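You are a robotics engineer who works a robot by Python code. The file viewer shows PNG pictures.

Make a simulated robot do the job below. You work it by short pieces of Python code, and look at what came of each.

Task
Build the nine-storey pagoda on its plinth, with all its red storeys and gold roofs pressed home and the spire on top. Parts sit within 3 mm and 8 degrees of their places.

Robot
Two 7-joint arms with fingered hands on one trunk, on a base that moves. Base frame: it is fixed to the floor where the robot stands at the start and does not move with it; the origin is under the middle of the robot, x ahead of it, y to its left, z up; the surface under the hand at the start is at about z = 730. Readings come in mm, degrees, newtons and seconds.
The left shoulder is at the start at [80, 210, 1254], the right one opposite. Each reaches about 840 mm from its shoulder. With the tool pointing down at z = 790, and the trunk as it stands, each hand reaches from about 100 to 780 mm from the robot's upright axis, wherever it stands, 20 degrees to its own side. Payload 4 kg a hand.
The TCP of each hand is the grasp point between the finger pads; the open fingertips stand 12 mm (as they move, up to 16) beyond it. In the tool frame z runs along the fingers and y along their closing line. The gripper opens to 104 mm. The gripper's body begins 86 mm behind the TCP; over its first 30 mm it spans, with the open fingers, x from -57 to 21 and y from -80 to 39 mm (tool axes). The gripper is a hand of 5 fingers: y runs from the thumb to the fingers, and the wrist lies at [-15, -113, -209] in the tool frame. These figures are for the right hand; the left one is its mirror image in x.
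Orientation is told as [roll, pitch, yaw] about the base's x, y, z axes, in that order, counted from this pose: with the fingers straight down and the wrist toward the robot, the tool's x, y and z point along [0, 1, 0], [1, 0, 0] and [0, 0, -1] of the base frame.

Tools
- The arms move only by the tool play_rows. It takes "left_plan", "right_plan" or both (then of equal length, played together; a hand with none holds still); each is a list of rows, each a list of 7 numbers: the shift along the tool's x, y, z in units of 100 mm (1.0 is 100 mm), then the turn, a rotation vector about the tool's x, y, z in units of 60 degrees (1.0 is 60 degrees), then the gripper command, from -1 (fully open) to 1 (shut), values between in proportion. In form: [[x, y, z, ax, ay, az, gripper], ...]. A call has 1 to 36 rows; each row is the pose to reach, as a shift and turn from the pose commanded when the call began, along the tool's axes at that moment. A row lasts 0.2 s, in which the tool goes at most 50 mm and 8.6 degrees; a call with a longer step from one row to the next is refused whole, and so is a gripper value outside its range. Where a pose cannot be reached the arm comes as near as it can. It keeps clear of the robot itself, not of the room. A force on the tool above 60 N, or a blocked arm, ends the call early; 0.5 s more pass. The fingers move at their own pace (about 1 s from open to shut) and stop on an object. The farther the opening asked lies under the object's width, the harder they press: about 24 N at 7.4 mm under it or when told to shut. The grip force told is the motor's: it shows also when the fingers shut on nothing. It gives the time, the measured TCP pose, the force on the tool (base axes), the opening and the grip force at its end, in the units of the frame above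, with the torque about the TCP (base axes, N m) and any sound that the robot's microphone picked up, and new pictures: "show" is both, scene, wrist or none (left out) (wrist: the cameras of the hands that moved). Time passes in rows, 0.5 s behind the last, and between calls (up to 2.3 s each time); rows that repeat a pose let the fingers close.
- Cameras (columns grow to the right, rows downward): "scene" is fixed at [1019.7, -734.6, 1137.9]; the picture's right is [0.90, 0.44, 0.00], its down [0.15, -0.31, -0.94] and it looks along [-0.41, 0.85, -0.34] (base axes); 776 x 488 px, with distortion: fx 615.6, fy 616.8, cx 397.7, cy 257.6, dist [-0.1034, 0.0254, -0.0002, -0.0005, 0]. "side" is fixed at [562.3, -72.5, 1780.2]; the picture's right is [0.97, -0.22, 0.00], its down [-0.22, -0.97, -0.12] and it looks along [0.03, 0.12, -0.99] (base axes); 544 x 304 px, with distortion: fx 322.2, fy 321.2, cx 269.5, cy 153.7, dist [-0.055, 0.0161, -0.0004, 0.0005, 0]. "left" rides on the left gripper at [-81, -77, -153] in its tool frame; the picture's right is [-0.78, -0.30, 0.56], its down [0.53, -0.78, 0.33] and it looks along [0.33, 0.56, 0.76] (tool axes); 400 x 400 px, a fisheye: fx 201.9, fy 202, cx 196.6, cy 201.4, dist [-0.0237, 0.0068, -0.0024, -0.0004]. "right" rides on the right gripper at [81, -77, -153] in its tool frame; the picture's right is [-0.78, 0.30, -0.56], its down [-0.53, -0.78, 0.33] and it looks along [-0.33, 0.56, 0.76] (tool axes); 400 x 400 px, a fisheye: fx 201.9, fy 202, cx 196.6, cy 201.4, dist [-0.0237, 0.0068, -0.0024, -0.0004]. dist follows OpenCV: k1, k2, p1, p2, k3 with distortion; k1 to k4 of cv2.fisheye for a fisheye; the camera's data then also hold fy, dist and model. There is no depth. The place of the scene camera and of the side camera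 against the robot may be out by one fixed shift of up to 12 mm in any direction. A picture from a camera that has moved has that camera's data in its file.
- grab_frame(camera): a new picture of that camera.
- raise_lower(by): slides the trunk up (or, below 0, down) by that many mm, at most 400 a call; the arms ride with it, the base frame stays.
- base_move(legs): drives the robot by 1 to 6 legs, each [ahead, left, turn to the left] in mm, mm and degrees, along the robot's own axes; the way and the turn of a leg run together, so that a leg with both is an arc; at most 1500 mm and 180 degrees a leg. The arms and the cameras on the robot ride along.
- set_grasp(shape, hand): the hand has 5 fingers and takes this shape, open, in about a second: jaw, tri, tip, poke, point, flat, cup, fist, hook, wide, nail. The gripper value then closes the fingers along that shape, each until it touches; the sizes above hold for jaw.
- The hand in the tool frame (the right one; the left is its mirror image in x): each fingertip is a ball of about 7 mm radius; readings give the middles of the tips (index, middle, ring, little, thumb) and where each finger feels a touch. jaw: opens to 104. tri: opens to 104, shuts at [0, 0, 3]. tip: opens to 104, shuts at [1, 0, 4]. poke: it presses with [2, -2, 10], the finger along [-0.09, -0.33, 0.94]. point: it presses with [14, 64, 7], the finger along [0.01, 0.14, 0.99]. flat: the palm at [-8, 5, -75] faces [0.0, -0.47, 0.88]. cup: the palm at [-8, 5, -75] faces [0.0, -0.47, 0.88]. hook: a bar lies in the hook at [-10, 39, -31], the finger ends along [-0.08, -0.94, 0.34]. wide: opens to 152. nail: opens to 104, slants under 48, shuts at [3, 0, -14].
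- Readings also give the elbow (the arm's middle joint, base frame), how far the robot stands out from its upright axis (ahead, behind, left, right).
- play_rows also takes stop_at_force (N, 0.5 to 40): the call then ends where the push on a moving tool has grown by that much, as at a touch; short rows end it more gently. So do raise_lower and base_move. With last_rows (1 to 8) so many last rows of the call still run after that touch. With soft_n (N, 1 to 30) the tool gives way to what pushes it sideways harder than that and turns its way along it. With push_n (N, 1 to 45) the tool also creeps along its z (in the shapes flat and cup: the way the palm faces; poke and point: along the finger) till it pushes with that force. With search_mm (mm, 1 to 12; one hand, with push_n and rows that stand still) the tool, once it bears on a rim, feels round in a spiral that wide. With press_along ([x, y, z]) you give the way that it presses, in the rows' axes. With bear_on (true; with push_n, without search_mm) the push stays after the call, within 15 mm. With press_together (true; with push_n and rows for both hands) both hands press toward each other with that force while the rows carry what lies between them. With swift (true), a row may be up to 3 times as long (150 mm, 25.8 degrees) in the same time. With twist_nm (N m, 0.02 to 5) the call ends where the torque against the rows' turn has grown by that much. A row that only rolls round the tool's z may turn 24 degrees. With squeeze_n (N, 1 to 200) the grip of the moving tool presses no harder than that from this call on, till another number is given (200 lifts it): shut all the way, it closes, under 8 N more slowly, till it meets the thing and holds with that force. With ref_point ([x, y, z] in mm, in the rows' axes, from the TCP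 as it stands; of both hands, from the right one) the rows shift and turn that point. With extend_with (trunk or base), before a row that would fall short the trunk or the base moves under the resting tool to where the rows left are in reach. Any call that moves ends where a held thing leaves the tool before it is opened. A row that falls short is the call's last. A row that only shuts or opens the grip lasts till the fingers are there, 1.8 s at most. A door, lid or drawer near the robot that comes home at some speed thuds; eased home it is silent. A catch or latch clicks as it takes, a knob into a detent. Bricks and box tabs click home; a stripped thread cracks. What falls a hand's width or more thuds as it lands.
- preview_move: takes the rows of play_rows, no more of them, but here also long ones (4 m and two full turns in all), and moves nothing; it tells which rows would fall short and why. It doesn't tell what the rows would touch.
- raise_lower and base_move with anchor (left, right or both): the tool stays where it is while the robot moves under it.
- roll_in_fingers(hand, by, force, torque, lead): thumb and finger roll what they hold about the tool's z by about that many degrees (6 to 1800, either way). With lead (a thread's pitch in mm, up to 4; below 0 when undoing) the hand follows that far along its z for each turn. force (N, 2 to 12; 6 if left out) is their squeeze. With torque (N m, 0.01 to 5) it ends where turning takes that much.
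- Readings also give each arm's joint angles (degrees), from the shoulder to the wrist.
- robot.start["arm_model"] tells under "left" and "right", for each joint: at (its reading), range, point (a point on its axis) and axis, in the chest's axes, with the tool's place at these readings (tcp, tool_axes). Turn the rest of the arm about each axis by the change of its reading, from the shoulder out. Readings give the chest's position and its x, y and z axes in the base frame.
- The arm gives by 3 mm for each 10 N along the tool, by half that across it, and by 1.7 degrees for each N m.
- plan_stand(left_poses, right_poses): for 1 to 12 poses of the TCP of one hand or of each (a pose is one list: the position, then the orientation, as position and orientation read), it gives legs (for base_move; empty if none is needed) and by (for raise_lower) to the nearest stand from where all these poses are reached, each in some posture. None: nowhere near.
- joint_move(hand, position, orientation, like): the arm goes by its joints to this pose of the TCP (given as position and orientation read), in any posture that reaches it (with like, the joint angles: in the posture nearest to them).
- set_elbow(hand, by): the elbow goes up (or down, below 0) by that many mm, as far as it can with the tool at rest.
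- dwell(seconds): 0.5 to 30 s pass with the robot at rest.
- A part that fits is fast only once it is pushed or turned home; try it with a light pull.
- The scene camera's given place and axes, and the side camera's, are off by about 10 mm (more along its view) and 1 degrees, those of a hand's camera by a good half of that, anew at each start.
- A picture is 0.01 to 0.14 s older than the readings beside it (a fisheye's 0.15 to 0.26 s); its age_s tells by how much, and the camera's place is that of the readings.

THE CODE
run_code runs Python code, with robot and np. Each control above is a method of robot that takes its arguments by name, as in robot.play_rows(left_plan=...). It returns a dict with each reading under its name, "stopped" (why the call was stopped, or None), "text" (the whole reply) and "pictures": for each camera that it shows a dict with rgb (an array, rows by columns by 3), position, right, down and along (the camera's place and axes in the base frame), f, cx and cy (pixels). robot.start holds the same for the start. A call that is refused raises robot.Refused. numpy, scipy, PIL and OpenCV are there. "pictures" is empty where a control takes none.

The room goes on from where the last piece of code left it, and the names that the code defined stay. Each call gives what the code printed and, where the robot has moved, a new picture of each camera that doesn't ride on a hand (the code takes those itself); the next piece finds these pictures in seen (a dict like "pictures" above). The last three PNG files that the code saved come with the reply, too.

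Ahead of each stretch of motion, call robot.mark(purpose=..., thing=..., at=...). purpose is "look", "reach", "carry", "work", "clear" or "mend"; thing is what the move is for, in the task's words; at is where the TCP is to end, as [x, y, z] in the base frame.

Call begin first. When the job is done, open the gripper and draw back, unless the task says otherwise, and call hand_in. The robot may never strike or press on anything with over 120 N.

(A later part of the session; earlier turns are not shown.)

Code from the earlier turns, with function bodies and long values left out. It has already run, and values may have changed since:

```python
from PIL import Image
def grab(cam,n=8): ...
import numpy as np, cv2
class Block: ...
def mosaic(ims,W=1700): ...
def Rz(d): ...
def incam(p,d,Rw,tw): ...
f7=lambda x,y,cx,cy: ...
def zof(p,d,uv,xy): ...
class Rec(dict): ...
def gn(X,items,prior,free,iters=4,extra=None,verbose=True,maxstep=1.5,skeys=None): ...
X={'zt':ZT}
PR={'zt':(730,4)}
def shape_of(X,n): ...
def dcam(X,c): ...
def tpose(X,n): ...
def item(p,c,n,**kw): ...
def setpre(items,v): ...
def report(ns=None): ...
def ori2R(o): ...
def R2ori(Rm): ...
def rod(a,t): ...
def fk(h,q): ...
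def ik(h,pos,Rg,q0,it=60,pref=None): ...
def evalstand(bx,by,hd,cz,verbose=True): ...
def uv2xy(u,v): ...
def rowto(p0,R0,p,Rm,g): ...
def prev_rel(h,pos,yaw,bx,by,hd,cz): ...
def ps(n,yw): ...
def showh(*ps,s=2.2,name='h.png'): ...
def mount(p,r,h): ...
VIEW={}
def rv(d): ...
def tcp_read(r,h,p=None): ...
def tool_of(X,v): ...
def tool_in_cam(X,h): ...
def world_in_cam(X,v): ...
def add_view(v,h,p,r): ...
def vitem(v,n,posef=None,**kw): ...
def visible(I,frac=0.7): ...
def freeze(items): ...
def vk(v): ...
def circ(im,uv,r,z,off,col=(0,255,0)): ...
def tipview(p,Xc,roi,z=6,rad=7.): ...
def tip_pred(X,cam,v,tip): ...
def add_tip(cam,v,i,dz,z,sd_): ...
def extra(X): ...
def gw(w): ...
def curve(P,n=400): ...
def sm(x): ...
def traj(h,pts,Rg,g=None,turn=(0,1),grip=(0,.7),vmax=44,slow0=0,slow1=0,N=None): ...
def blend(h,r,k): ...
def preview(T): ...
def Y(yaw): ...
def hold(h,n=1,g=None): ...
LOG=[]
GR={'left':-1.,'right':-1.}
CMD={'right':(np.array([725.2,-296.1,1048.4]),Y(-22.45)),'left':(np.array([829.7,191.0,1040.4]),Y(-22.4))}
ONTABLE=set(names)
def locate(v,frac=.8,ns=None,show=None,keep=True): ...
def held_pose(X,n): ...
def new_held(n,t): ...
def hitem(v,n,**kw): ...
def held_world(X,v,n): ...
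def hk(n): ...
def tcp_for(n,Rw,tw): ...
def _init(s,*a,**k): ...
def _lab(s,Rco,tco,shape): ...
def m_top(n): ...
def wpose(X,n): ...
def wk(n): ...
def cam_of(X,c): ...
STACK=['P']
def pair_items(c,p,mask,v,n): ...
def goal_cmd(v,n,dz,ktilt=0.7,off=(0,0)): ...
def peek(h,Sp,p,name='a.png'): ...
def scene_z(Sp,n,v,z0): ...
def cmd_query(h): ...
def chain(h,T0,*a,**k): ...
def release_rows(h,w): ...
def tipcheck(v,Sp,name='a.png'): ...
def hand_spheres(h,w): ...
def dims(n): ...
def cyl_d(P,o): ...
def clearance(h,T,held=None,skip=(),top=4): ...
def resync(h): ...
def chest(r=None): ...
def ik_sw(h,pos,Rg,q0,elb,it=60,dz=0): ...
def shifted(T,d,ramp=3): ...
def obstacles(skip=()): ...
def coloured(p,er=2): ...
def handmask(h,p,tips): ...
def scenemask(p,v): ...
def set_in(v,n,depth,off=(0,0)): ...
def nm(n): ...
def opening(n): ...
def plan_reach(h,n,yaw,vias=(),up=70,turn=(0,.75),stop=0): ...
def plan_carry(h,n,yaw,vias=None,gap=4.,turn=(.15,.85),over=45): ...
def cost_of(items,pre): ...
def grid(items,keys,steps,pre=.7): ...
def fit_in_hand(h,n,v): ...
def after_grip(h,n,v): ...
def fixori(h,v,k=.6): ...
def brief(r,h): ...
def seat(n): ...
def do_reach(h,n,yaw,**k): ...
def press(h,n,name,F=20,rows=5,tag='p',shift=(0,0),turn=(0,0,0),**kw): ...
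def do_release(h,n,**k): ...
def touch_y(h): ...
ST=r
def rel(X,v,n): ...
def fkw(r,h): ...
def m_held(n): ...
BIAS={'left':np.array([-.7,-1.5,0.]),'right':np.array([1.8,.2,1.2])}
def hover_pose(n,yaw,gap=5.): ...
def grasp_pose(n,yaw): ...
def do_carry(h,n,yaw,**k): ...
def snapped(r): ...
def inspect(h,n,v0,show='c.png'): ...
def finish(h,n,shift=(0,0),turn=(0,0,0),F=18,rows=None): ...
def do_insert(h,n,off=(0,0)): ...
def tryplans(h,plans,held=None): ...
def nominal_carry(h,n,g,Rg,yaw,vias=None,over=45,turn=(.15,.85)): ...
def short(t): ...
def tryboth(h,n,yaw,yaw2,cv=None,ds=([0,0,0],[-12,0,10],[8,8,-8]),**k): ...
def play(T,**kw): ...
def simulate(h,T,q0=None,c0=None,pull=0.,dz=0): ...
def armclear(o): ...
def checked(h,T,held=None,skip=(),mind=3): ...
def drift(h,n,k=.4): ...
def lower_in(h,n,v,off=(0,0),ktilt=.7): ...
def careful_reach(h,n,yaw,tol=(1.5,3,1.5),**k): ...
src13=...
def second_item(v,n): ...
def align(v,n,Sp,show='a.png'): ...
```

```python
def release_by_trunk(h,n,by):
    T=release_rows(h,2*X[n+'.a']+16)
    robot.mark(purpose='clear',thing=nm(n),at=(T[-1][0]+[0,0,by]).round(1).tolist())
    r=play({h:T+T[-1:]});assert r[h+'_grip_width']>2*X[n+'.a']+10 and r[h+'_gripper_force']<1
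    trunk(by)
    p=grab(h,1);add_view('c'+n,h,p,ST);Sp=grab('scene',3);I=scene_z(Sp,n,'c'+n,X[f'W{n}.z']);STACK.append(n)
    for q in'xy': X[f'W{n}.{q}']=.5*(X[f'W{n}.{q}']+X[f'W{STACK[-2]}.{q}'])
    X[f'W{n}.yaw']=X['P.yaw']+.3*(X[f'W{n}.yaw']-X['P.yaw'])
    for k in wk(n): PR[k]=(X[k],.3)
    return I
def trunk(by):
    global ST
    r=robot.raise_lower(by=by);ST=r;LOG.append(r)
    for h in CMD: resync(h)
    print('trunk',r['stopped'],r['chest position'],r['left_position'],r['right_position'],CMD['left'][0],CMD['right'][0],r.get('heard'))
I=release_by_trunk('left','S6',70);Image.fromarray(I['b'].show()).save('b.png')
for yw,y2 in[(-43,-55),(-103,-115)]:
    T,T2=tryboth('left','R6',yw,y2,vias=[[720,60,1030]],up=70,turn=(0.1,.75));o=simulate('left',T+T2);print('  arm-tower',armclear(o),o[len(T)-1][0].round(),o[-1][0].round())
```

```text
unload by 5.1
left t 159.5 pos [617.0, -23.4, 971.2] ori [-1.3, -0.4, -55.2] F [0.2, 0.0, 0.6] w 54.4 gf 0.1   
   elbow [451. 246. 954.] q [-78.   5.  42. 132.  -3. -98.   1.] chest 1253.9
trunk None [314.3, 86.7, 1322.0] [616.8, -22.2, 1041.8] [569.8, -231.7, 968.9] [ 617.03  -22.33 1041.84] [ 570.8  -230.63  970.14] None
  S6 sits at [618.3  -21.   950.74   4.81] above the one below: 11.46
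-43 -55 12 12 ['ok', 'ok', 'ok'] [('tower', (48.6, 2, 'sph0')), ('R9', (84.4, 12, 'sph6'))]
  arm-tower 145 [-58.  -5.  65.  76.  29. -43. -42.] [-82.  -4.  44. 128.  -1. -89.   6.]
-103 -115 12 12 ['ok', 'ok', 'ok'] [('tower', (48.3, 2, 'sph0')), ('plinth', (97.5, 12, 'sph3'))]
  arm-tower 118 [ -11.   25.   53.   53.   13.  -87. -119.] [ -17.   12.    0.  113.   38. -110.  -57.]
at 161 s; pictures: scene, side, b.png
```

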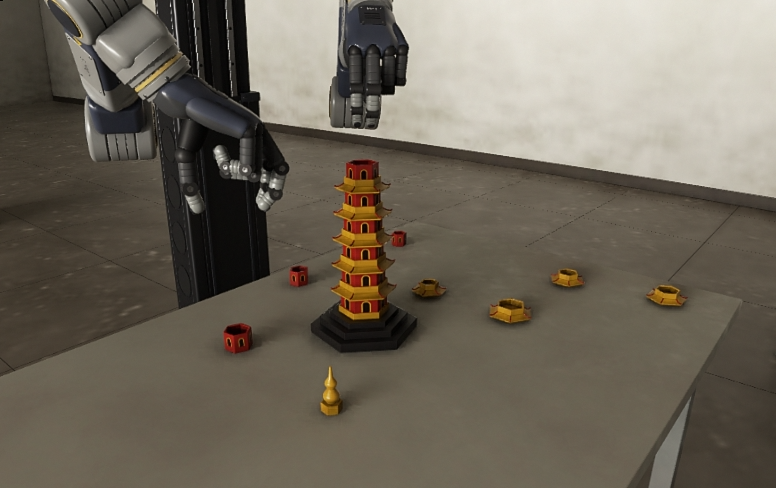

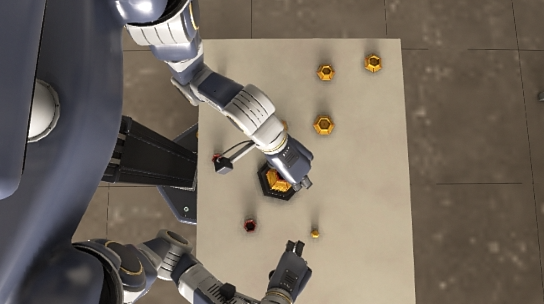

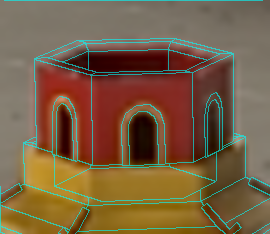

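```python
I=do_reach('left','R6',-43,vias=[[720,60,1030]],up=70,turn=(0.1,.75))
_=do_carry('left','R6',-55,gap=4.5)
```

```text
12 rows: every row is in reach [('R6', (3.4, 12, 'sph1')), ('tower', (48.6, 2, 'sph0')), ('R9', (84.4, 12, 'sph6')), ('other hand', (110.6, 1, ''))]
  arm to tower 145 end joints [-58.  -5.  65.  76.  29. -43. -42.]
left t 165.2 pos [799.9, 116.8, 752.3] ori [-0.2, 0.0, -42.9] F [0.8, -0.9, 3.8] w 36.0 gf 0.0   
   elbow [ 440.  284. 1023.] q [-58.  -5.  64.  76.  29. -43. -42.] chest 1321.9 left_touch: [-, [9.2, 17.1, 10.5], -, -, [0.1, -27.1, 3.8]]
gR6 ['R8', 'R9'] delta [ 0.19  0.26 -0.    0.06 -0.16 -0.02] tcp [800.35 116.52 751.5 ] [ -0.33   0.1  -42.85]
 expected [ 0.5  -3.82 21.29] in hand [ 1.73 -5.72 21.32  0.24  0.47  0.53]
Traceback (most recent call last):
  File "code86", line 2, in <module>
    I=do_reach('left','R6',-43,vias=[[720,60,1030]],up=70,turn=(0.1,.75))
  File "code45", line 11, in do_reach
    assert r[h+'_gripper_force']>18 and r[h+'_grip_width']>2*X[n+'.a']-14
           ^^^^^^^^^^^^^^^^^^^^^^^^^^^^^^^^^^^^^^^^^^^^^^^^^^^^^^^^^^^^^^
AssertionError
at 165 s; pictures: scene, side, b.png
```

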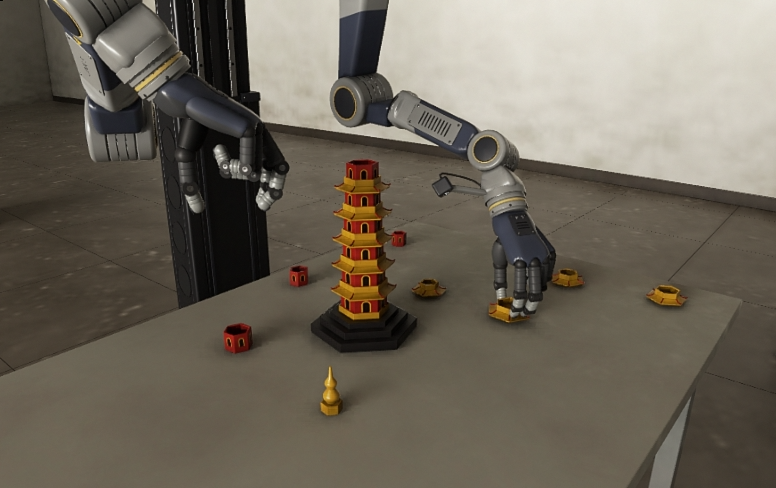

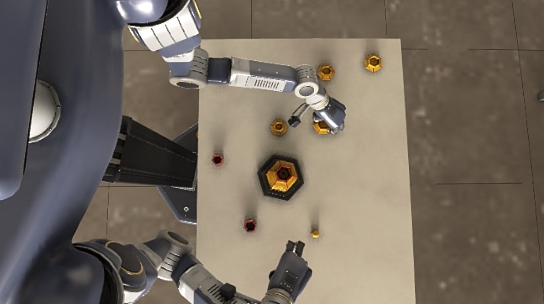

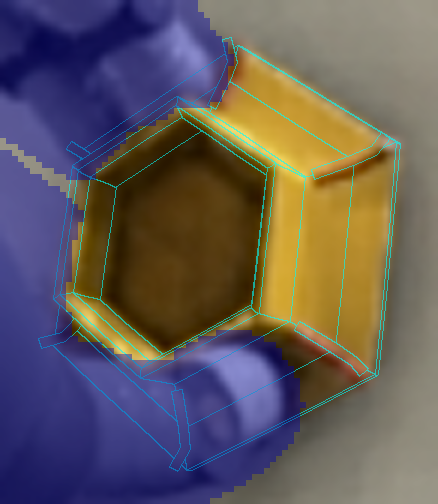

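```python
robot.mark(purpose='reach',thing=nm('R6'),at=[799,118,754])
r=play({'left':[(CMD['left'][0]+CMD['left'][1]@[.8,-1.5,0]+[0,0,2.3],CMD['left'][1],1.)]*3});print(r['left_fingertips'])
I,p=after_grip('left','R6','gR6');Image.fromarray(I['b'].show()).save('b.png');peek('left',grab('scene',1),p)
```

```text
left t 166.2 pos [797.8, 119.0, 752.3] ori [-0.3, 0.3, -42.9] F [0.1, 1.1, 0.0] w 27.7 gf 23.9   
   elbow [ 444.  284. 1023.] q [-57.  -5.  64.  77.  30. -44. -41.] chest 1321.8 left_touch: [[-8.9, 14.5, 4.7], [7.9, 13.9, 4.7], -, -, [0.8, -26.7, 3.5]]
[[-9.6, 17.9, 3.5], [8.5, 17.8, 3.6], [24.7, -6.9, -62.0], [36.2, -8.1, -68.3], [0.5, -30.1, 3.0]]
gR6 ['R8', 'R9'] delta [ 0.52  1.78 -0.54  0.12 -0.1   0.06] tcp [799.75 118.5  752.53] [ -0.37   0.33 -42.93]
 expected [-0.52 -1.95 22.33] in hand [ 1.73 -5.51 22.42  0.1   0.33  1.26]
at 166 s; pictures: scene, side, b.png, a.png
```

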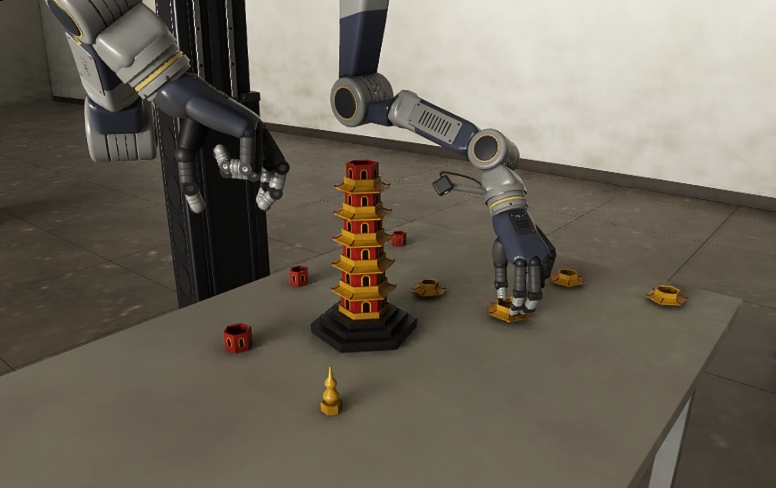

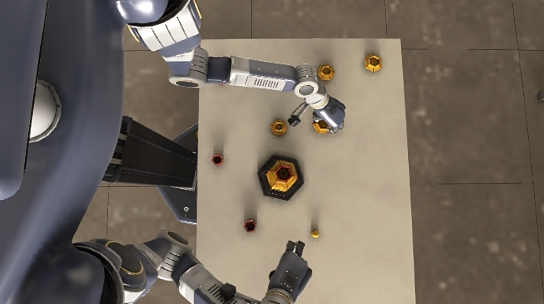

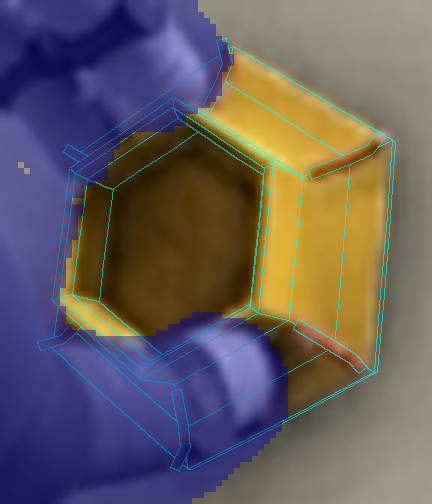

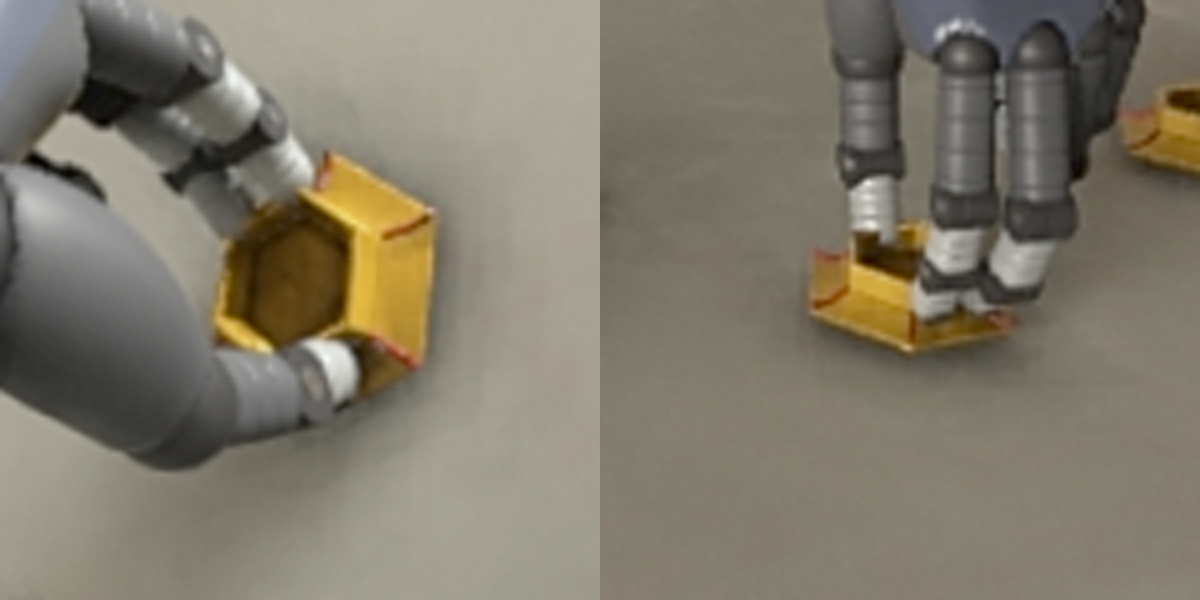

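```python
_=do_carry('left','R6',-55,gap=4.5)
```

```text
12 rows: every row is in reach [('tower', (4.0, 12, 'part')), ('R9', (77.3, 1, 'part')), ('other hand', (100.5, 12, '')), ('R8', (108.5, 1, 'part'))]
  arm to tower 150 end joints [-82.  -3.  44. 128.  -1. -89.   4.]
  on the way [('tower', (31.6, 10, 'part')), ('R9', (77.3, 1, 'part'))]
left t 169.3 pos [620.0, -24.2, 1004.2] ori [0.1, -0.4, -56.4] F [0.2, -0.3, -0.2] w 27.0 gf 24.1   
   elbow [ 460.  291. 1023.] q [-77.  -4.  39. 128.  -1. -88.   5.] chest 1322.2 left_touch: [[-9.0, 14.1, 4.1], [7.4, 14.4, 5.1], -, -, [-0.2, -26.3, 3.4]]
hR6 ['R8', 'R9', 'R7', 'S8', 'S7'] delta [-1.29 -0.89 -0.71 -0.07  0.    0.05] tcp [ 618.33  -23.93 1004.34] [  0.12  -0.44 -56.42]
  pre 1.2 [-1.91  2.21 32.3 ] [ 1.65  0.17 -1.43]
  pre 0.6 [-1.96  2.14 32.56] [ 1.42  0.14 -1.59]
  pre 0 [-2.17  1.99 32.56] [ 1.24  0.55 -1.67]
 held [ 0.91 -6.27 21.87  0.17  1.64 -0.42] sd [0.15 0.2  0.29 0.3  0.39 0.27] 
 tcp [ 618.75  -24.64 1005.06] [  0.08  -0.31 -56.41] cmd [ 617.39  -25.2  1005.53] [  0.03  -0.25 -56.43] top [618.3  -20.99 950.61   4.84] rim,home [28.9 25. ]
at 169 s; pictures: scene, side, a.png
```

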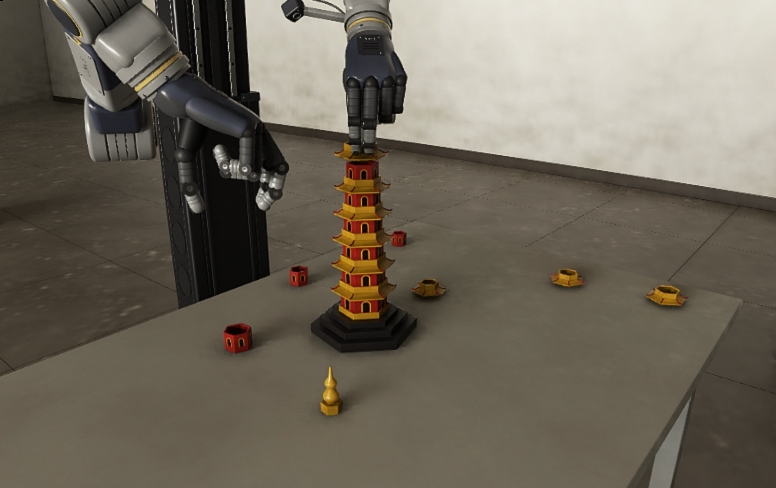

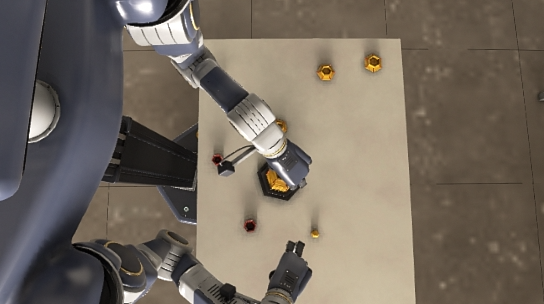

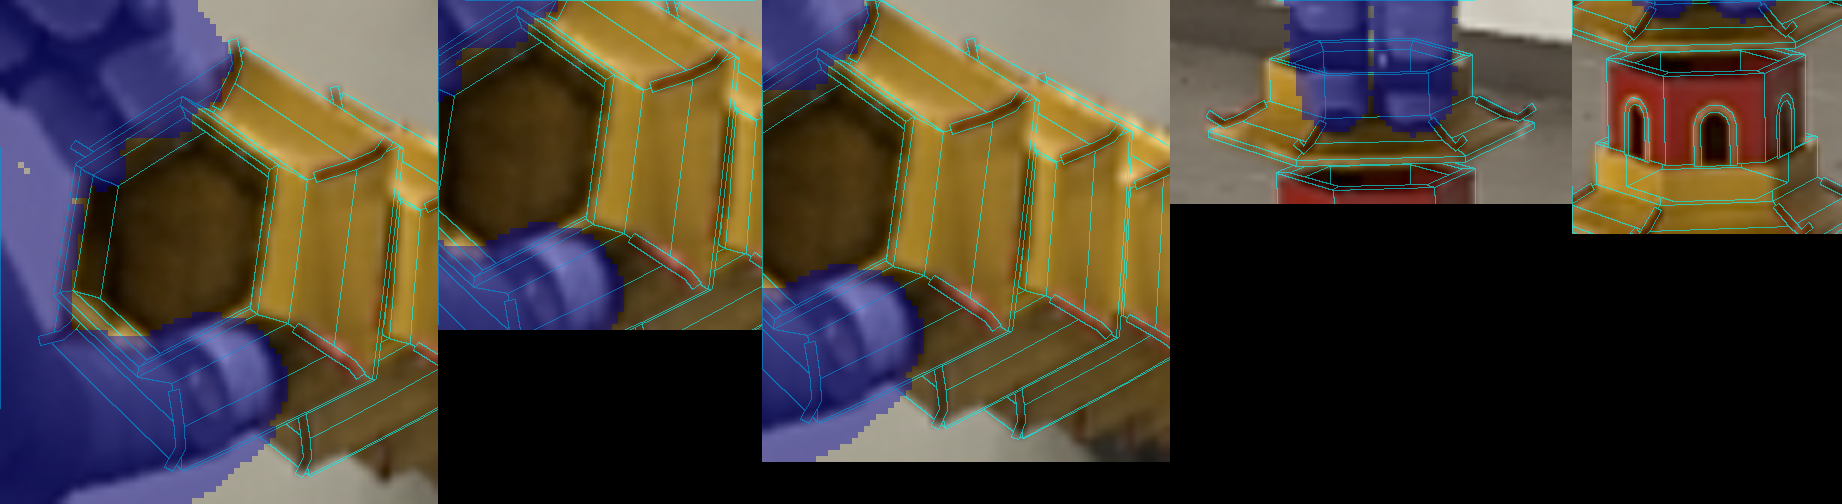

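```python
do_insert('left','R6',off=drift('left','R6',.3))
```

```text
left t 170.5 pos [621.5, -26.1, 996.8] ori [-0.1, -1.2, -55.0] F [-0.2, -0.6, -0.8] w 27.0 gf 24.5   
   elbow [ 462.  304. 1026.] q [-78.  -6.  38. 127.  -2. -85.   8.] chest 1322.2 left_touch: [[-8.4, 13.1, 4.6], [7.8, 14.5, 4.6], -, -, [-0.1, -26.1, 3.6]]
sR670 ['R8', 'R9', 'R7', 'S8', 'S7'] delta [-0.57 -0.14 -0.79  0.02  0.09 -0.04] tcp [621.33 -26.06 996.9 ] [  0.01  -1.25 -54.87]
  pre 1.2 [ 1.32  0.09 25.61] [ 0.1  -1.94 -0.41]
  pre 0.6 [ 0.58  0.47 25.64] [ 0.5  -0.08  0.07]
  pre 0 [ 0.29  0.36 25.57] [ 0.28  0.33 -0.12]
 held [ 0.77 -6.61 21.38 -0.07  1.67 -0.43] sd [0.14 0.19 0.24 0.25 0.34 0.28] 
 tcp [621.46 -26.01 997.76] [ -0.05  -1.25 -54.87] cmd [620.04 -26.28 997.57] [ -0.09  -1.23 -54.82] top [618.25 -20.92 950.67   4.82] rim,home [28.9 25. ]
  depth 3.3 off [0.29 0.36] turn [ 0.28  0.33 -0.12]
left t 171.8 pos [621.3, -26.4, 994.1] ori [-0.2, -2.3, -55.0] F [0.4, 0.6, 18.3] w 27.8 gf 24.0 | HEARD snap 
   elbow [ 466.  310. 1030.] q [-78.  -7.  37. 127.  -2. -82.   9.] chest 1324.0 left_touch: [[-9.5, 14.1, 4.2], [10.1, 14.8, 7.2], -, -, [1.4, -28.3, 5.1]]
  R6 sits at [618.04 -20.93 974.07   5.17] above the one below: 23.40
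  home would be 25.00
  snap True height over home -1.60
at 172 s; pictures: scene, side, c.png, a.png, b.png
```

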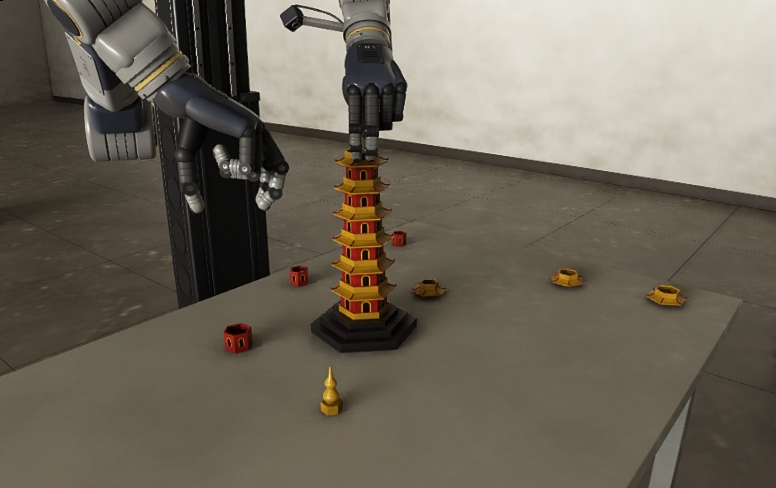

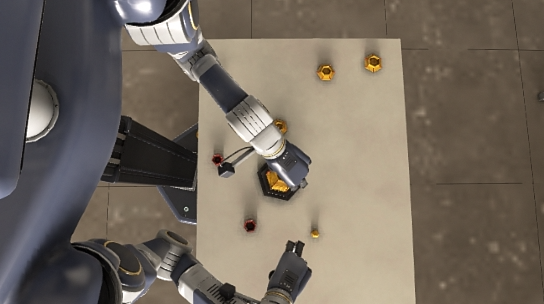

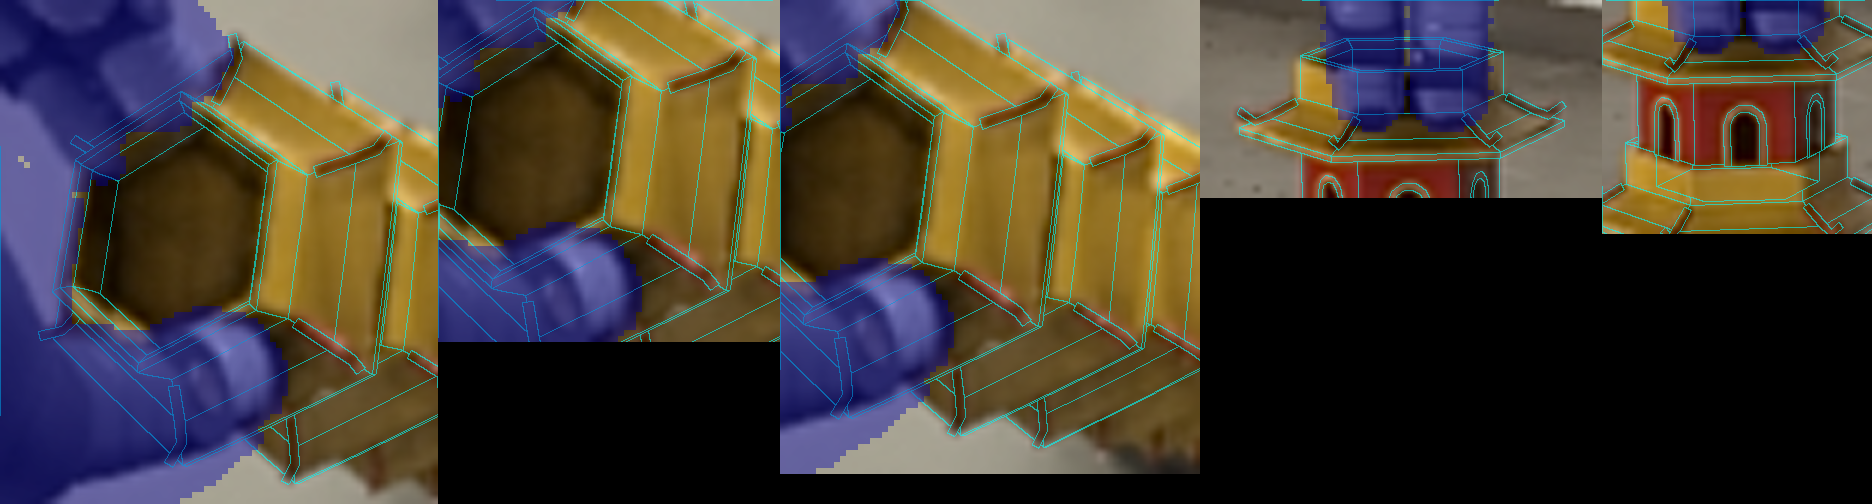

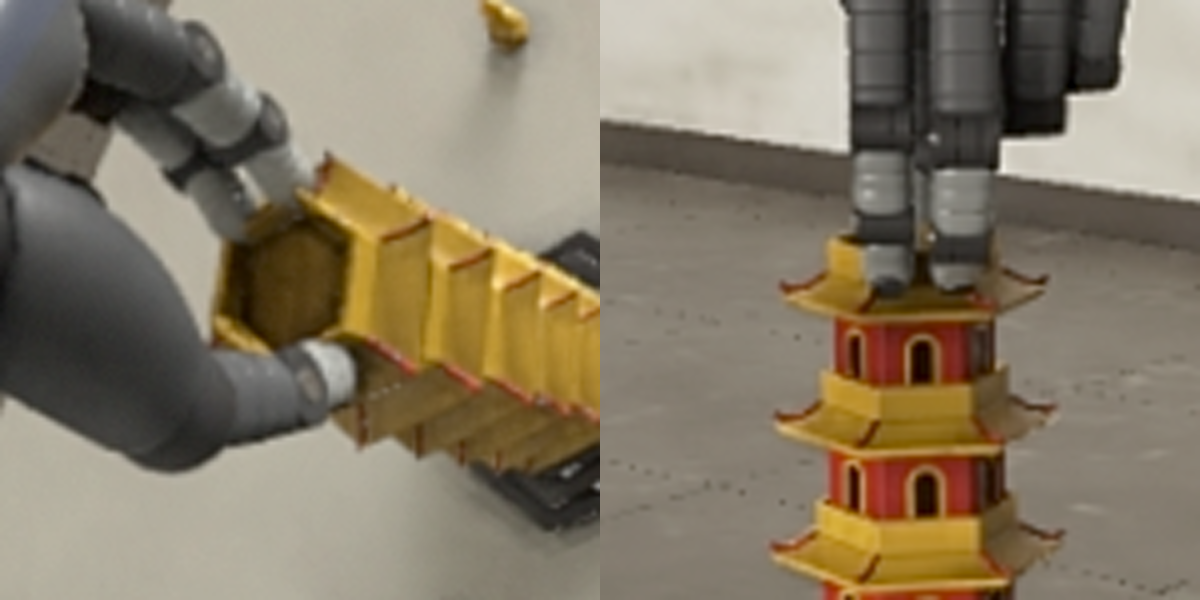

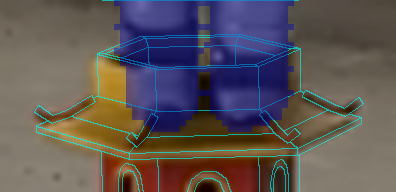

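```python
_rr=release_rows
def release_rows(h,w):
    try: y=abs(touch_y(h))
    except Exception: y=0
    return _rr(h,w+2*max(0,y-2))
I=do_release('left','R6',then=[[700,60,1060],[900,260,900]],yaw=-20,w2=opening('R7'));Image.fromarray(I['b'].show()).save('b.png')
resync('right')
for yw,y2,cv in[(25,65,[[489,-150,850],[570,-170,900],[600,-130,1070]]),(25,5,[[489,-150,850],[570,-170,900],[600,-130,1070]]),(85,65,[[489,-150,850],[570,-170,900],[600,-130,1070]])]:
    T,T2=tryboth('right','S7',yw,y2,cv,up=55,turn=(0,.7));o=simulate('right',T+T2);print('  arm-tower',armclear(o),o[len(T)-1][0].round(),o[-1][0].round())
```

```text
unload by 7.1
15 every row is in reach [('tower', (12.3, 1, 'sph2')), ('other hand', (107.2, 1, '')), ('R8', (137.8, 12, 'sph2')), ('R7', (152.4, 12, 'sph1'))]
 released; heard None None [900.0, 257.8, 897.1] elbow [543.2, 162.4, 1047.4]
  R6 sits at [618.29 -20.92 973.99   4.84] above the one below: 23.32
25 65 8 12 ['ok', 'ok', 'ok'] [('plinth', (45.0, 8, 'sph3')), ('tower', (67.2, 8, 'sph5'))]
  arm-tower 158 [ 36. -30.  -8.  95.  37. -62. -95.] [   9.   18.  -37.  114.   42. -101.  -39.]
25 5 8 12 ['ok', 'ok', 'ok'] [('plinth', (45.0, 8, 'sph3')), ('tower', (67.2, 8, 'sph5'))]
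  arm-tower 168 [ 36. -30.  -8.  95.  37. -62. -95.] [ 14.  11. -65. 126.  -6. -97.  24.]
85 65 9 12 ['ok', 'ok', 'ok'] [('plinth', (53.0, 9, 'sph4')), ('tower', (71.8, 9, 'sph10'))]
  arm-tower 155 [  29.   -9.  -14.   82.   29.  -94. -125.] [   4.   17.  -32.  114.   41. -102.  -40.]
at 176 s; pictures: scene, side, b.png
```

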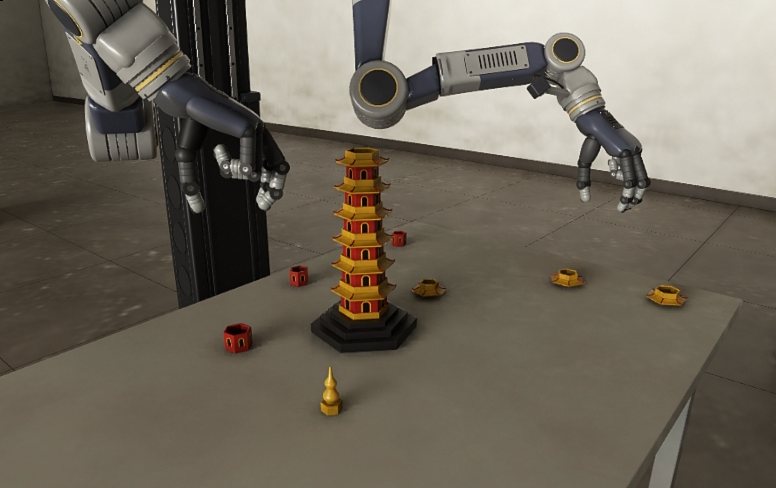

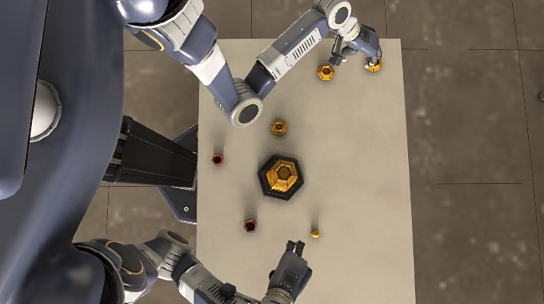

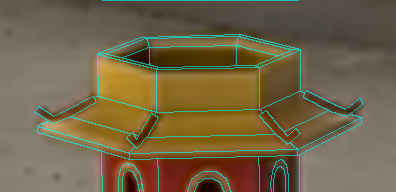

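```python
def refit_top(Sp=None,v=None):
    n=STACK.pop();Sp=Sp or grab('scene',3);z0=X[f'W{n}.z'];out=[]
    for dz in(-.8,.5,1.6):
        Rq,tq=wpose(X,STACK[-1])
        for k,val,s_ in zip(wk(n),[tq[0],tq[1],z0+dz,X['P.yaw']],[.3,.3,5,.5]): X[k]=float(val);PR[k]=(val,s_)
        def P_(X,pose): Rc,tc=cam_of(X,'scene');return Rc@pose[0],Rc@pose[1]+tc
        I=dict(p=Sp,c='scene',n=n,kind=n[0],mesh=m_top(n),mask=scenemask(Sp,v) if v else None,f=lambda X:(*P_(X,wpose(X,n)),shape_of(X,n)),ctx=lambda X:([(*P_(X,wpose(X,q)),m_top(q)(shape_of(X,q))) for q in STACK[-2:]],[]),pre=0)
        gn(X,[I],PR,wk(n),iters=5,verbose=False);out.append((I['b'].cost/I['b'].cost0,[X[k] for k in wk(n)],I['b'].show()))
    print([(round(c,3),np.round(x,2).tolist()) for c,x,_ in out]);c,x,im=min(out,key=lambda o:o[0])
    for k,v_,s_ in zip(wk(n),x,(.3,.3,.6,.25)): X[k]=v_;PR[k]=(v_,s_)
    STACK.append(n);return im
im=refit_top();Image.fromarray(im).save('c.png')
BIAS['right']=np.array([.7,1.5,1.])
careful_reach('right','S7',25,tol=(1.8,4,2),up=55,turn=(0,.7))
_=do_carry('right','S7',65,vias=[[489,-150,850],[570,-170,900],[600,-130,1070]],gap=4.5)
```

```text
[(0.473, [618.26, -20.76, 973.61, 4.81]), (0.489, [618.29, -20.85, 973.98, 4.82]), (0.567, [618.28, -20.92, 974.59, 4.8])]
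8 rows: every row is in reach [('S7', (7.4, 8, 'sph2')), ('plinth', (45.0, 8, 'sph3')), ('tower', (67.2, 8, 'sph5')), ('T', (134.1, 8, 'sph10'))]
  arm to tower 189 end joints [ 36. -30.  -8.  95.  37. -62. -95.]
right t 178.5 pos [490.6, -149.3, 754.4] ori [0.1, -0.1, 25.4] F [-0.4, -0.6, 0.6] w 56.3 gf 0.0   
   elbow [ 190.  -14. 1072.] q [ 24. -30.  -2.  95.  40. -58. -90.] chest 1324.4
aS7 ['R8', 'R9', 'R7', 'S8', 'S7'] delta [ 1.39 -0.87 -1.61 -0.27 -0.12 -0.07] tcp [ 489.91 -148.47  756.64] [-0.06 -0.48 25.43]
 part in the open hand [-1.39 -1.04 26.56  0.    0.05 -0.16] error [-1.39  0.16  1.16]
right t 180.2 pos [490.6, -149.2, 754.5] ori [0.1, -0.1, 25.4] F [-0.7, -1.5, -1.0] w 26.6 gf 23.4   
   elbow [ 190.  -14. 1072.] q [ 24. -30.  -2.  95.  40. -58. -90.] chest 1324.4 right_touch: [[8.7, 16.1, 3.2], [-8.9, 15.4, 4.1], -, -, [0.5, -18.0, 2.8]]
gS7 ['R8', 'R9', 'R7', 'S8'] delta [ 0.89 -0.97 -0.5  -0.28  0.25 -0.08] tcp [ 490.03 -148.85  755.66] [ 0.32 -0.48 25.44]
 expected [-1.02 -1.18 25.43] in hand [-1.17 -1.8  25.42  0.13 -0.76 -1.52]
12 rows: every row is in reach [('tower', (3.4, 12, 'part')), ('plinth', (59.8, 1, 'sph3')), ('T', (136.3, 1, 'sph10')), ('S8', (198.9, 1, 'sph3'))]
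  arm to tower 152 end joints [  -2.   17.  -25.  113.   40. -104.  -43.]
  on the way [('tower', (31.9, 10, 'part')), ('plinth', (59.8, 1, 'sph3'))]
right t 183.4 pos [619.6, -17.8, 1023.5] ori [-0.1, 0.8, 66.4] F [-0.5, 0.4, -1.2] w 24.2 gf 24.3   
   elbow [ 369. -166. 1031.] q [  -3.   17.  -25.  114.   39. -104.  -42.] chest 1321.9 right_touch: [[8.6, 16.1, 3.3], [-8.7, 16.0, 4.1], -, -, [0.4, -18.3, 3.0]]
hS7 ['S9', 'R8', 'R9', 'S8'] delta [-0.33 -0.43 -0.81 -0.01 -0.08 -0.02] tcp [ 619.28  -18.08 1024.54] [-0.11  0.82 66.32]
  pre 1.2 [ 1.54  1.71 23.75] [0.48 0.64 0.82]
  pre 0.6 [ 1.36  1.67 23.54] [0.4  1.02 0.6 ]
  pre 0 [ 1.45  1.63 23.51] [-0.19  0.72  0.63]
 held [-1.11 -1.01 26.45  0.71 -0.4  -0.82] sd [0.18 0.16 0.29 0.31 0.37 0.36] 
 tcp [ 619.2   -17.39 1024.03] [-0.13  0.86 66.32] cmd [ 617.86  -18.42 1021.74] [-0.1   0.67 66.32] top [618.25 -20.79 974.08   4.86] rim,home [21.4 11.6]
at 183 s; pictures: scene, side, c.png, b.png, a.png
```

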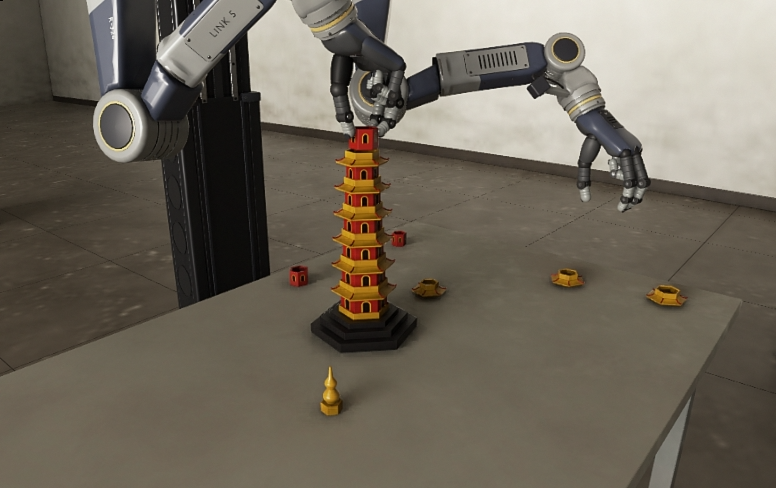

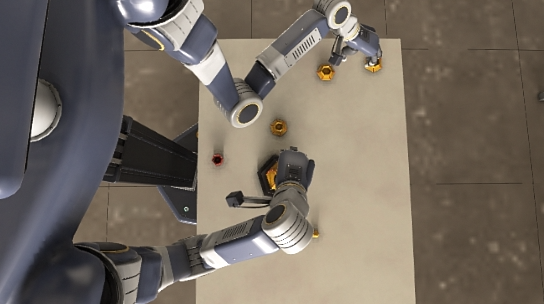

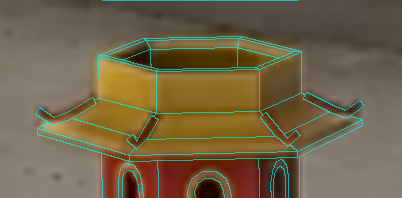

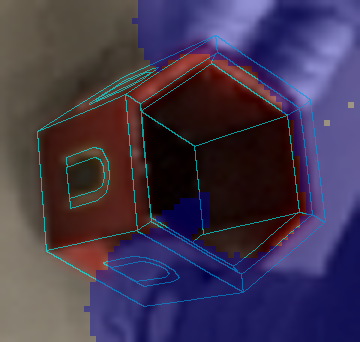

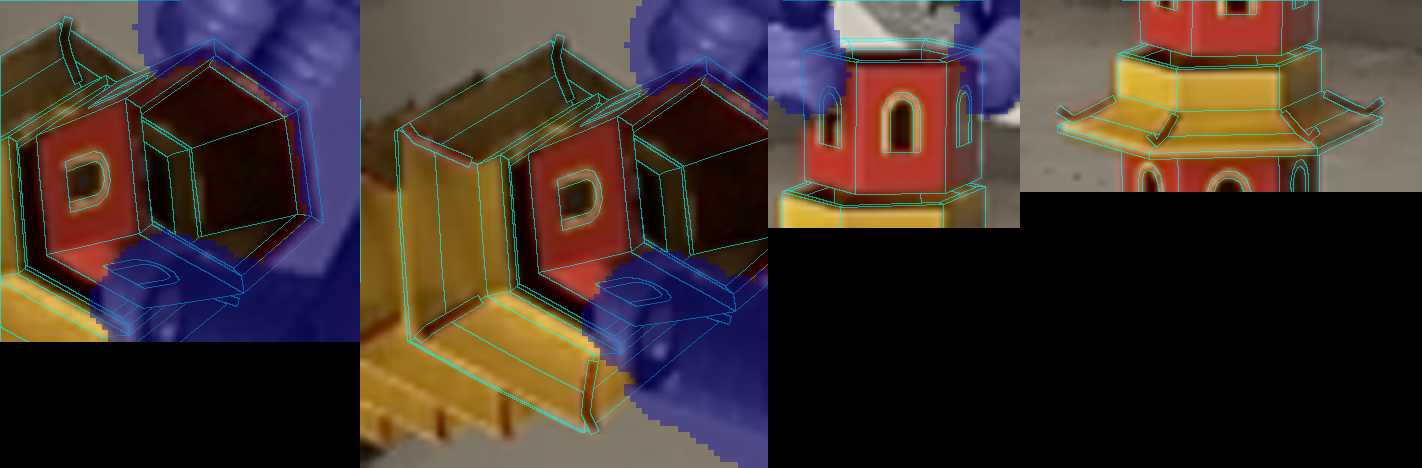

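```python
do_insert('right','S7',off=drift('right','S7',.35))
```

```text
right t 184.8 pos [616.2, -19.9, 1013.0] ori [-0.3, 0.6, 65.7] F [0.5, -0.2, -0.2] w 24.2 gf 23.9   
   elbow [ 356. -164. 1027.] q [  -2.   14.  -25.  114.   38. -103.  -44.] chest 1321.9 right_touch: [[8.7, 15.5, 3.9], [-9.0, 16.2, 4.0], -, -, [0.5, -17.8, 2.7]]
sS776 ['S9', 'R8', 'R9', 'S8'] delta [-0.35 -0.85 -1.6  -0.15 -0.08  0.  ] tcp [ 616.17  -21.34 1015.14] [-0.34  0.42 65.71]
  pre 1.2 [-1.08 -0.16 14.75] [1.43 1.27 0.32]
  pre 0.6 [-0.93 -0.14 14.44] [0.9  0.75 0.12]
  pre 0 [-0.93 -0.53 14.33] [-0.04  0.86 -0.05]
 held [-0.73 -1.39 26.29  1.12 -0.26 -0.89] sd [0.21 0.2  0.3  0.34 0.37 0.37] 
 tcp [ 616.74  -19.83 1015.05] [-0.35  0.65 65.74] cmd [ 616.49  -19.95 1013.64] [-0.41  0.53 65.72] top [617.78 -21.2  974.45   4.9 ] rim,home [21.4 11.6]
  depth 7.1 off [-0.93 -0.53] turn [-0.04  0.86 -0.05]
right t 186.2 pos [616.4, -18.4, 1009.1] ori [-0.9, -0.1, 65.7] F [-0.4, -0.2, 18.6] w 24.9 gf 23.9 | HEARD snap 
   elbow [ 353. -161. 1027.] q [  -2.   13.  -25.  114.   38. -101.  -45.] chest 1323.3 right_touch: [[9.1, 15.3, 4.2], [-8.3, 17.4, 2.8], -, -, [0.1, -19.1, 3.0]]
  S7 sits at [618.21 -21.09 986.21   5.11] above the one below: 11.76
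  home would be 11.60
  snap True height over home 0.17
at 186 s; pictures: scene, side, c.png, a.png, b.png
```

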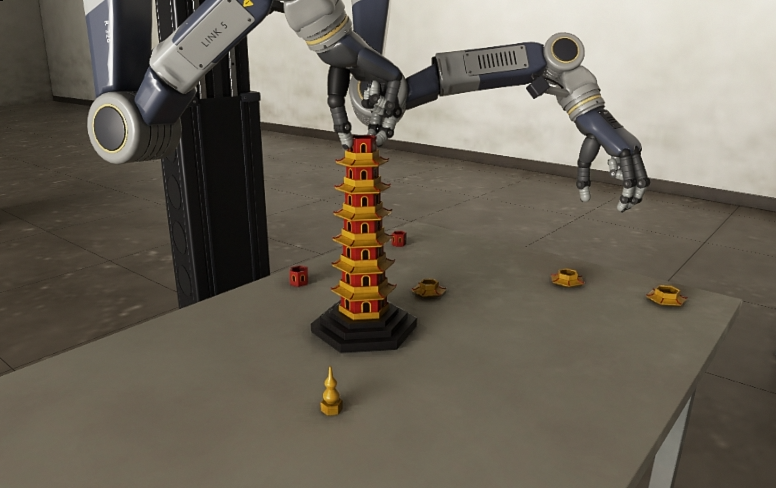

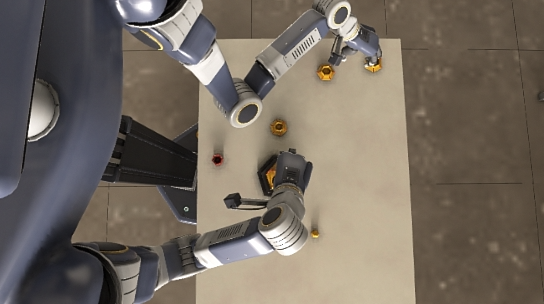

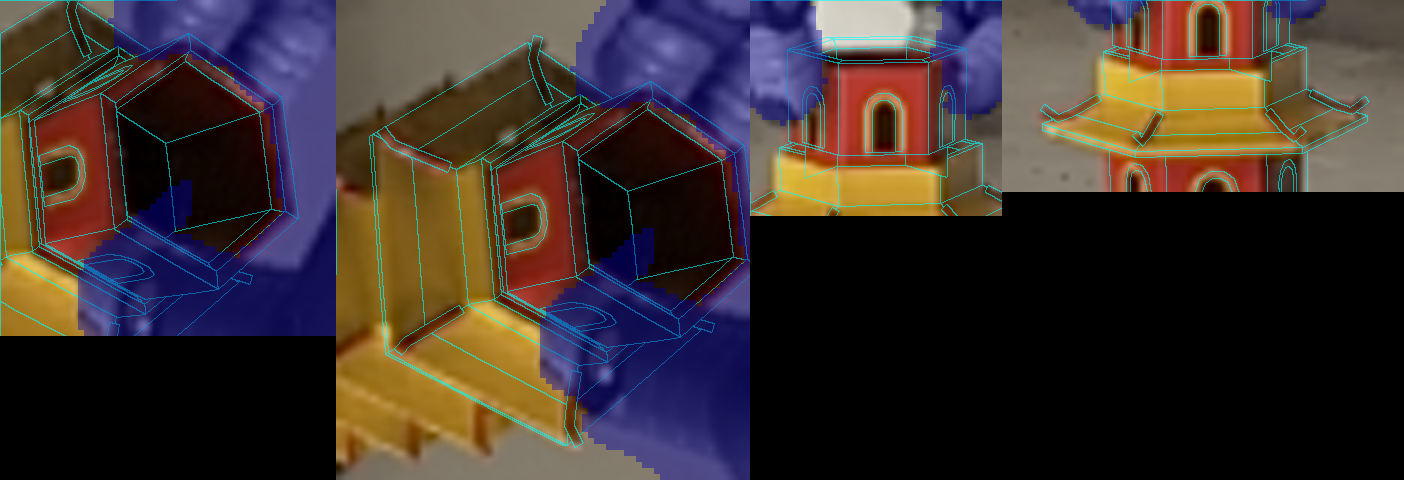

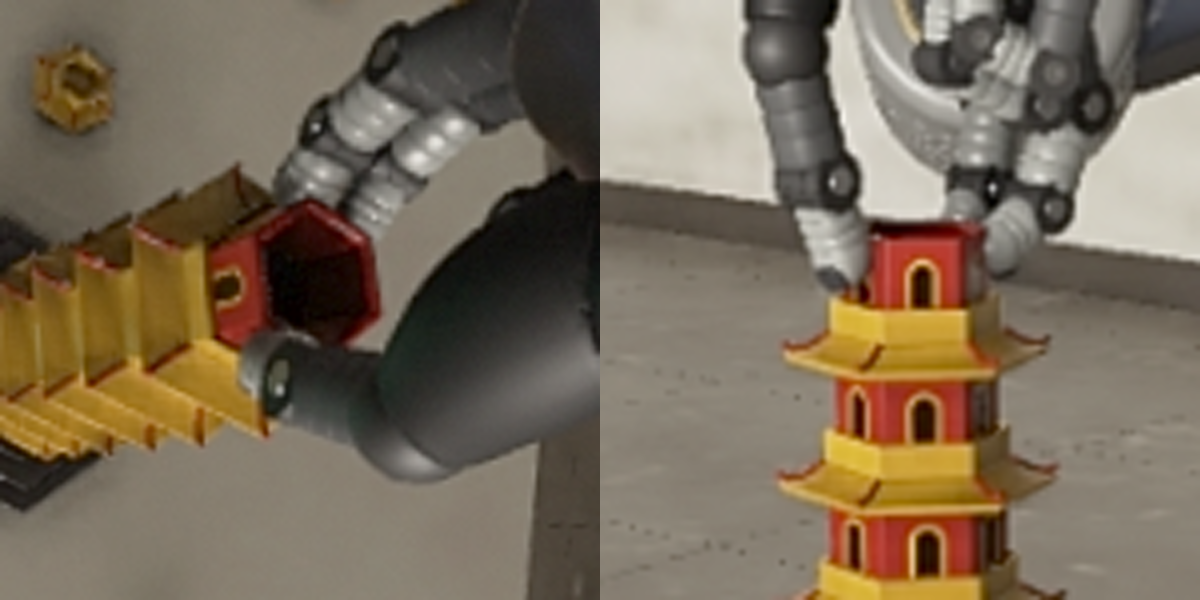

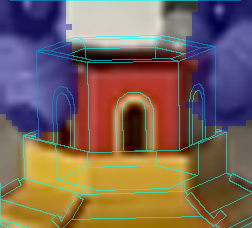

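```python
I=do_release('right','S7',then=[[605,-110,1080],[590,-260,930]],yaw=55,w2=40)
def refit_h(n):
    Sp=grab('scene',4);STACK.pop()
    def P_(X,pose): Rc,tc=cam_of(X,'scene');return Rc@pose[0],Rc@pose[1]+tc
    I=dict(p=Sp,c='scene',n=n,kind=n[0],mesh=m_top(n),f=lambda X:(*P_(X,wpose(X,n)),shape_of(X,n)),ctx=lambda X:([(*P_(X,wpose(X,q)),m_top(q)(shape_of(X,q))) for q in STACK[-2:]],[]))
    grid([I],[n+'.h'],[np.arange(-3,1.1,.5)],pre=.4);pr=dict(PR);pr[n+'.h']=(X[n+'.h'],1.)
    I['pre']=0;gn(X,[I],pr,wk(n)+[n+'.h'],iters=5,verbose=False);STACK.append(n);print(n,'height',shape_of(X,n)['h'],[round(X[k],2) for k in wk(n)]);return I['b'].show()
Image.fromarray(refit_h('S7')).save('c.png')
resync('left')
for yw,y2 in[(-13,-55)]:
    T,T2=tryboth('left','R7',yw,y2,up=55,turn=(0,.7),ds=([0,0,0],[10,5,-8]));o=simulate('left',T+T2);print('  arm-tower',armclear(o),o[len(T)-1][0].round(),o[-1][0].round())
```

```text
unload by 5.2
11 every row is in reach [('tower', (-1.8, 1, 'sph0')), ('T', (144.0, 8, 'sph1')), ('plinth', (203.2, 8, 'sph0')), ('other hand', (217.8, 1, ''))]
 released; heard None None [590.9, -261.1, 926.9] elbow [329.6, -176.1, 1025.2]
  S7 sits at [618.13 -21.16 986.26   5.29] above the one below: 11.81
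S7 height 26.18156590850854 [618.18, -21.07, 986.08, 4.99]
-13 -55 7 18 ['ok', 'ok'] [('R8', (93.2, 7, 'sph6')), ('tower', (241.3, 1, 'sph15'))]
  arm-tower 89 [ 20.  45.  60.  23.  -7. -33. -62.] [-84.   5.  49. 131.  -5. -97.  -0.]
at 190 s; pictures: scene, side, c.png
```

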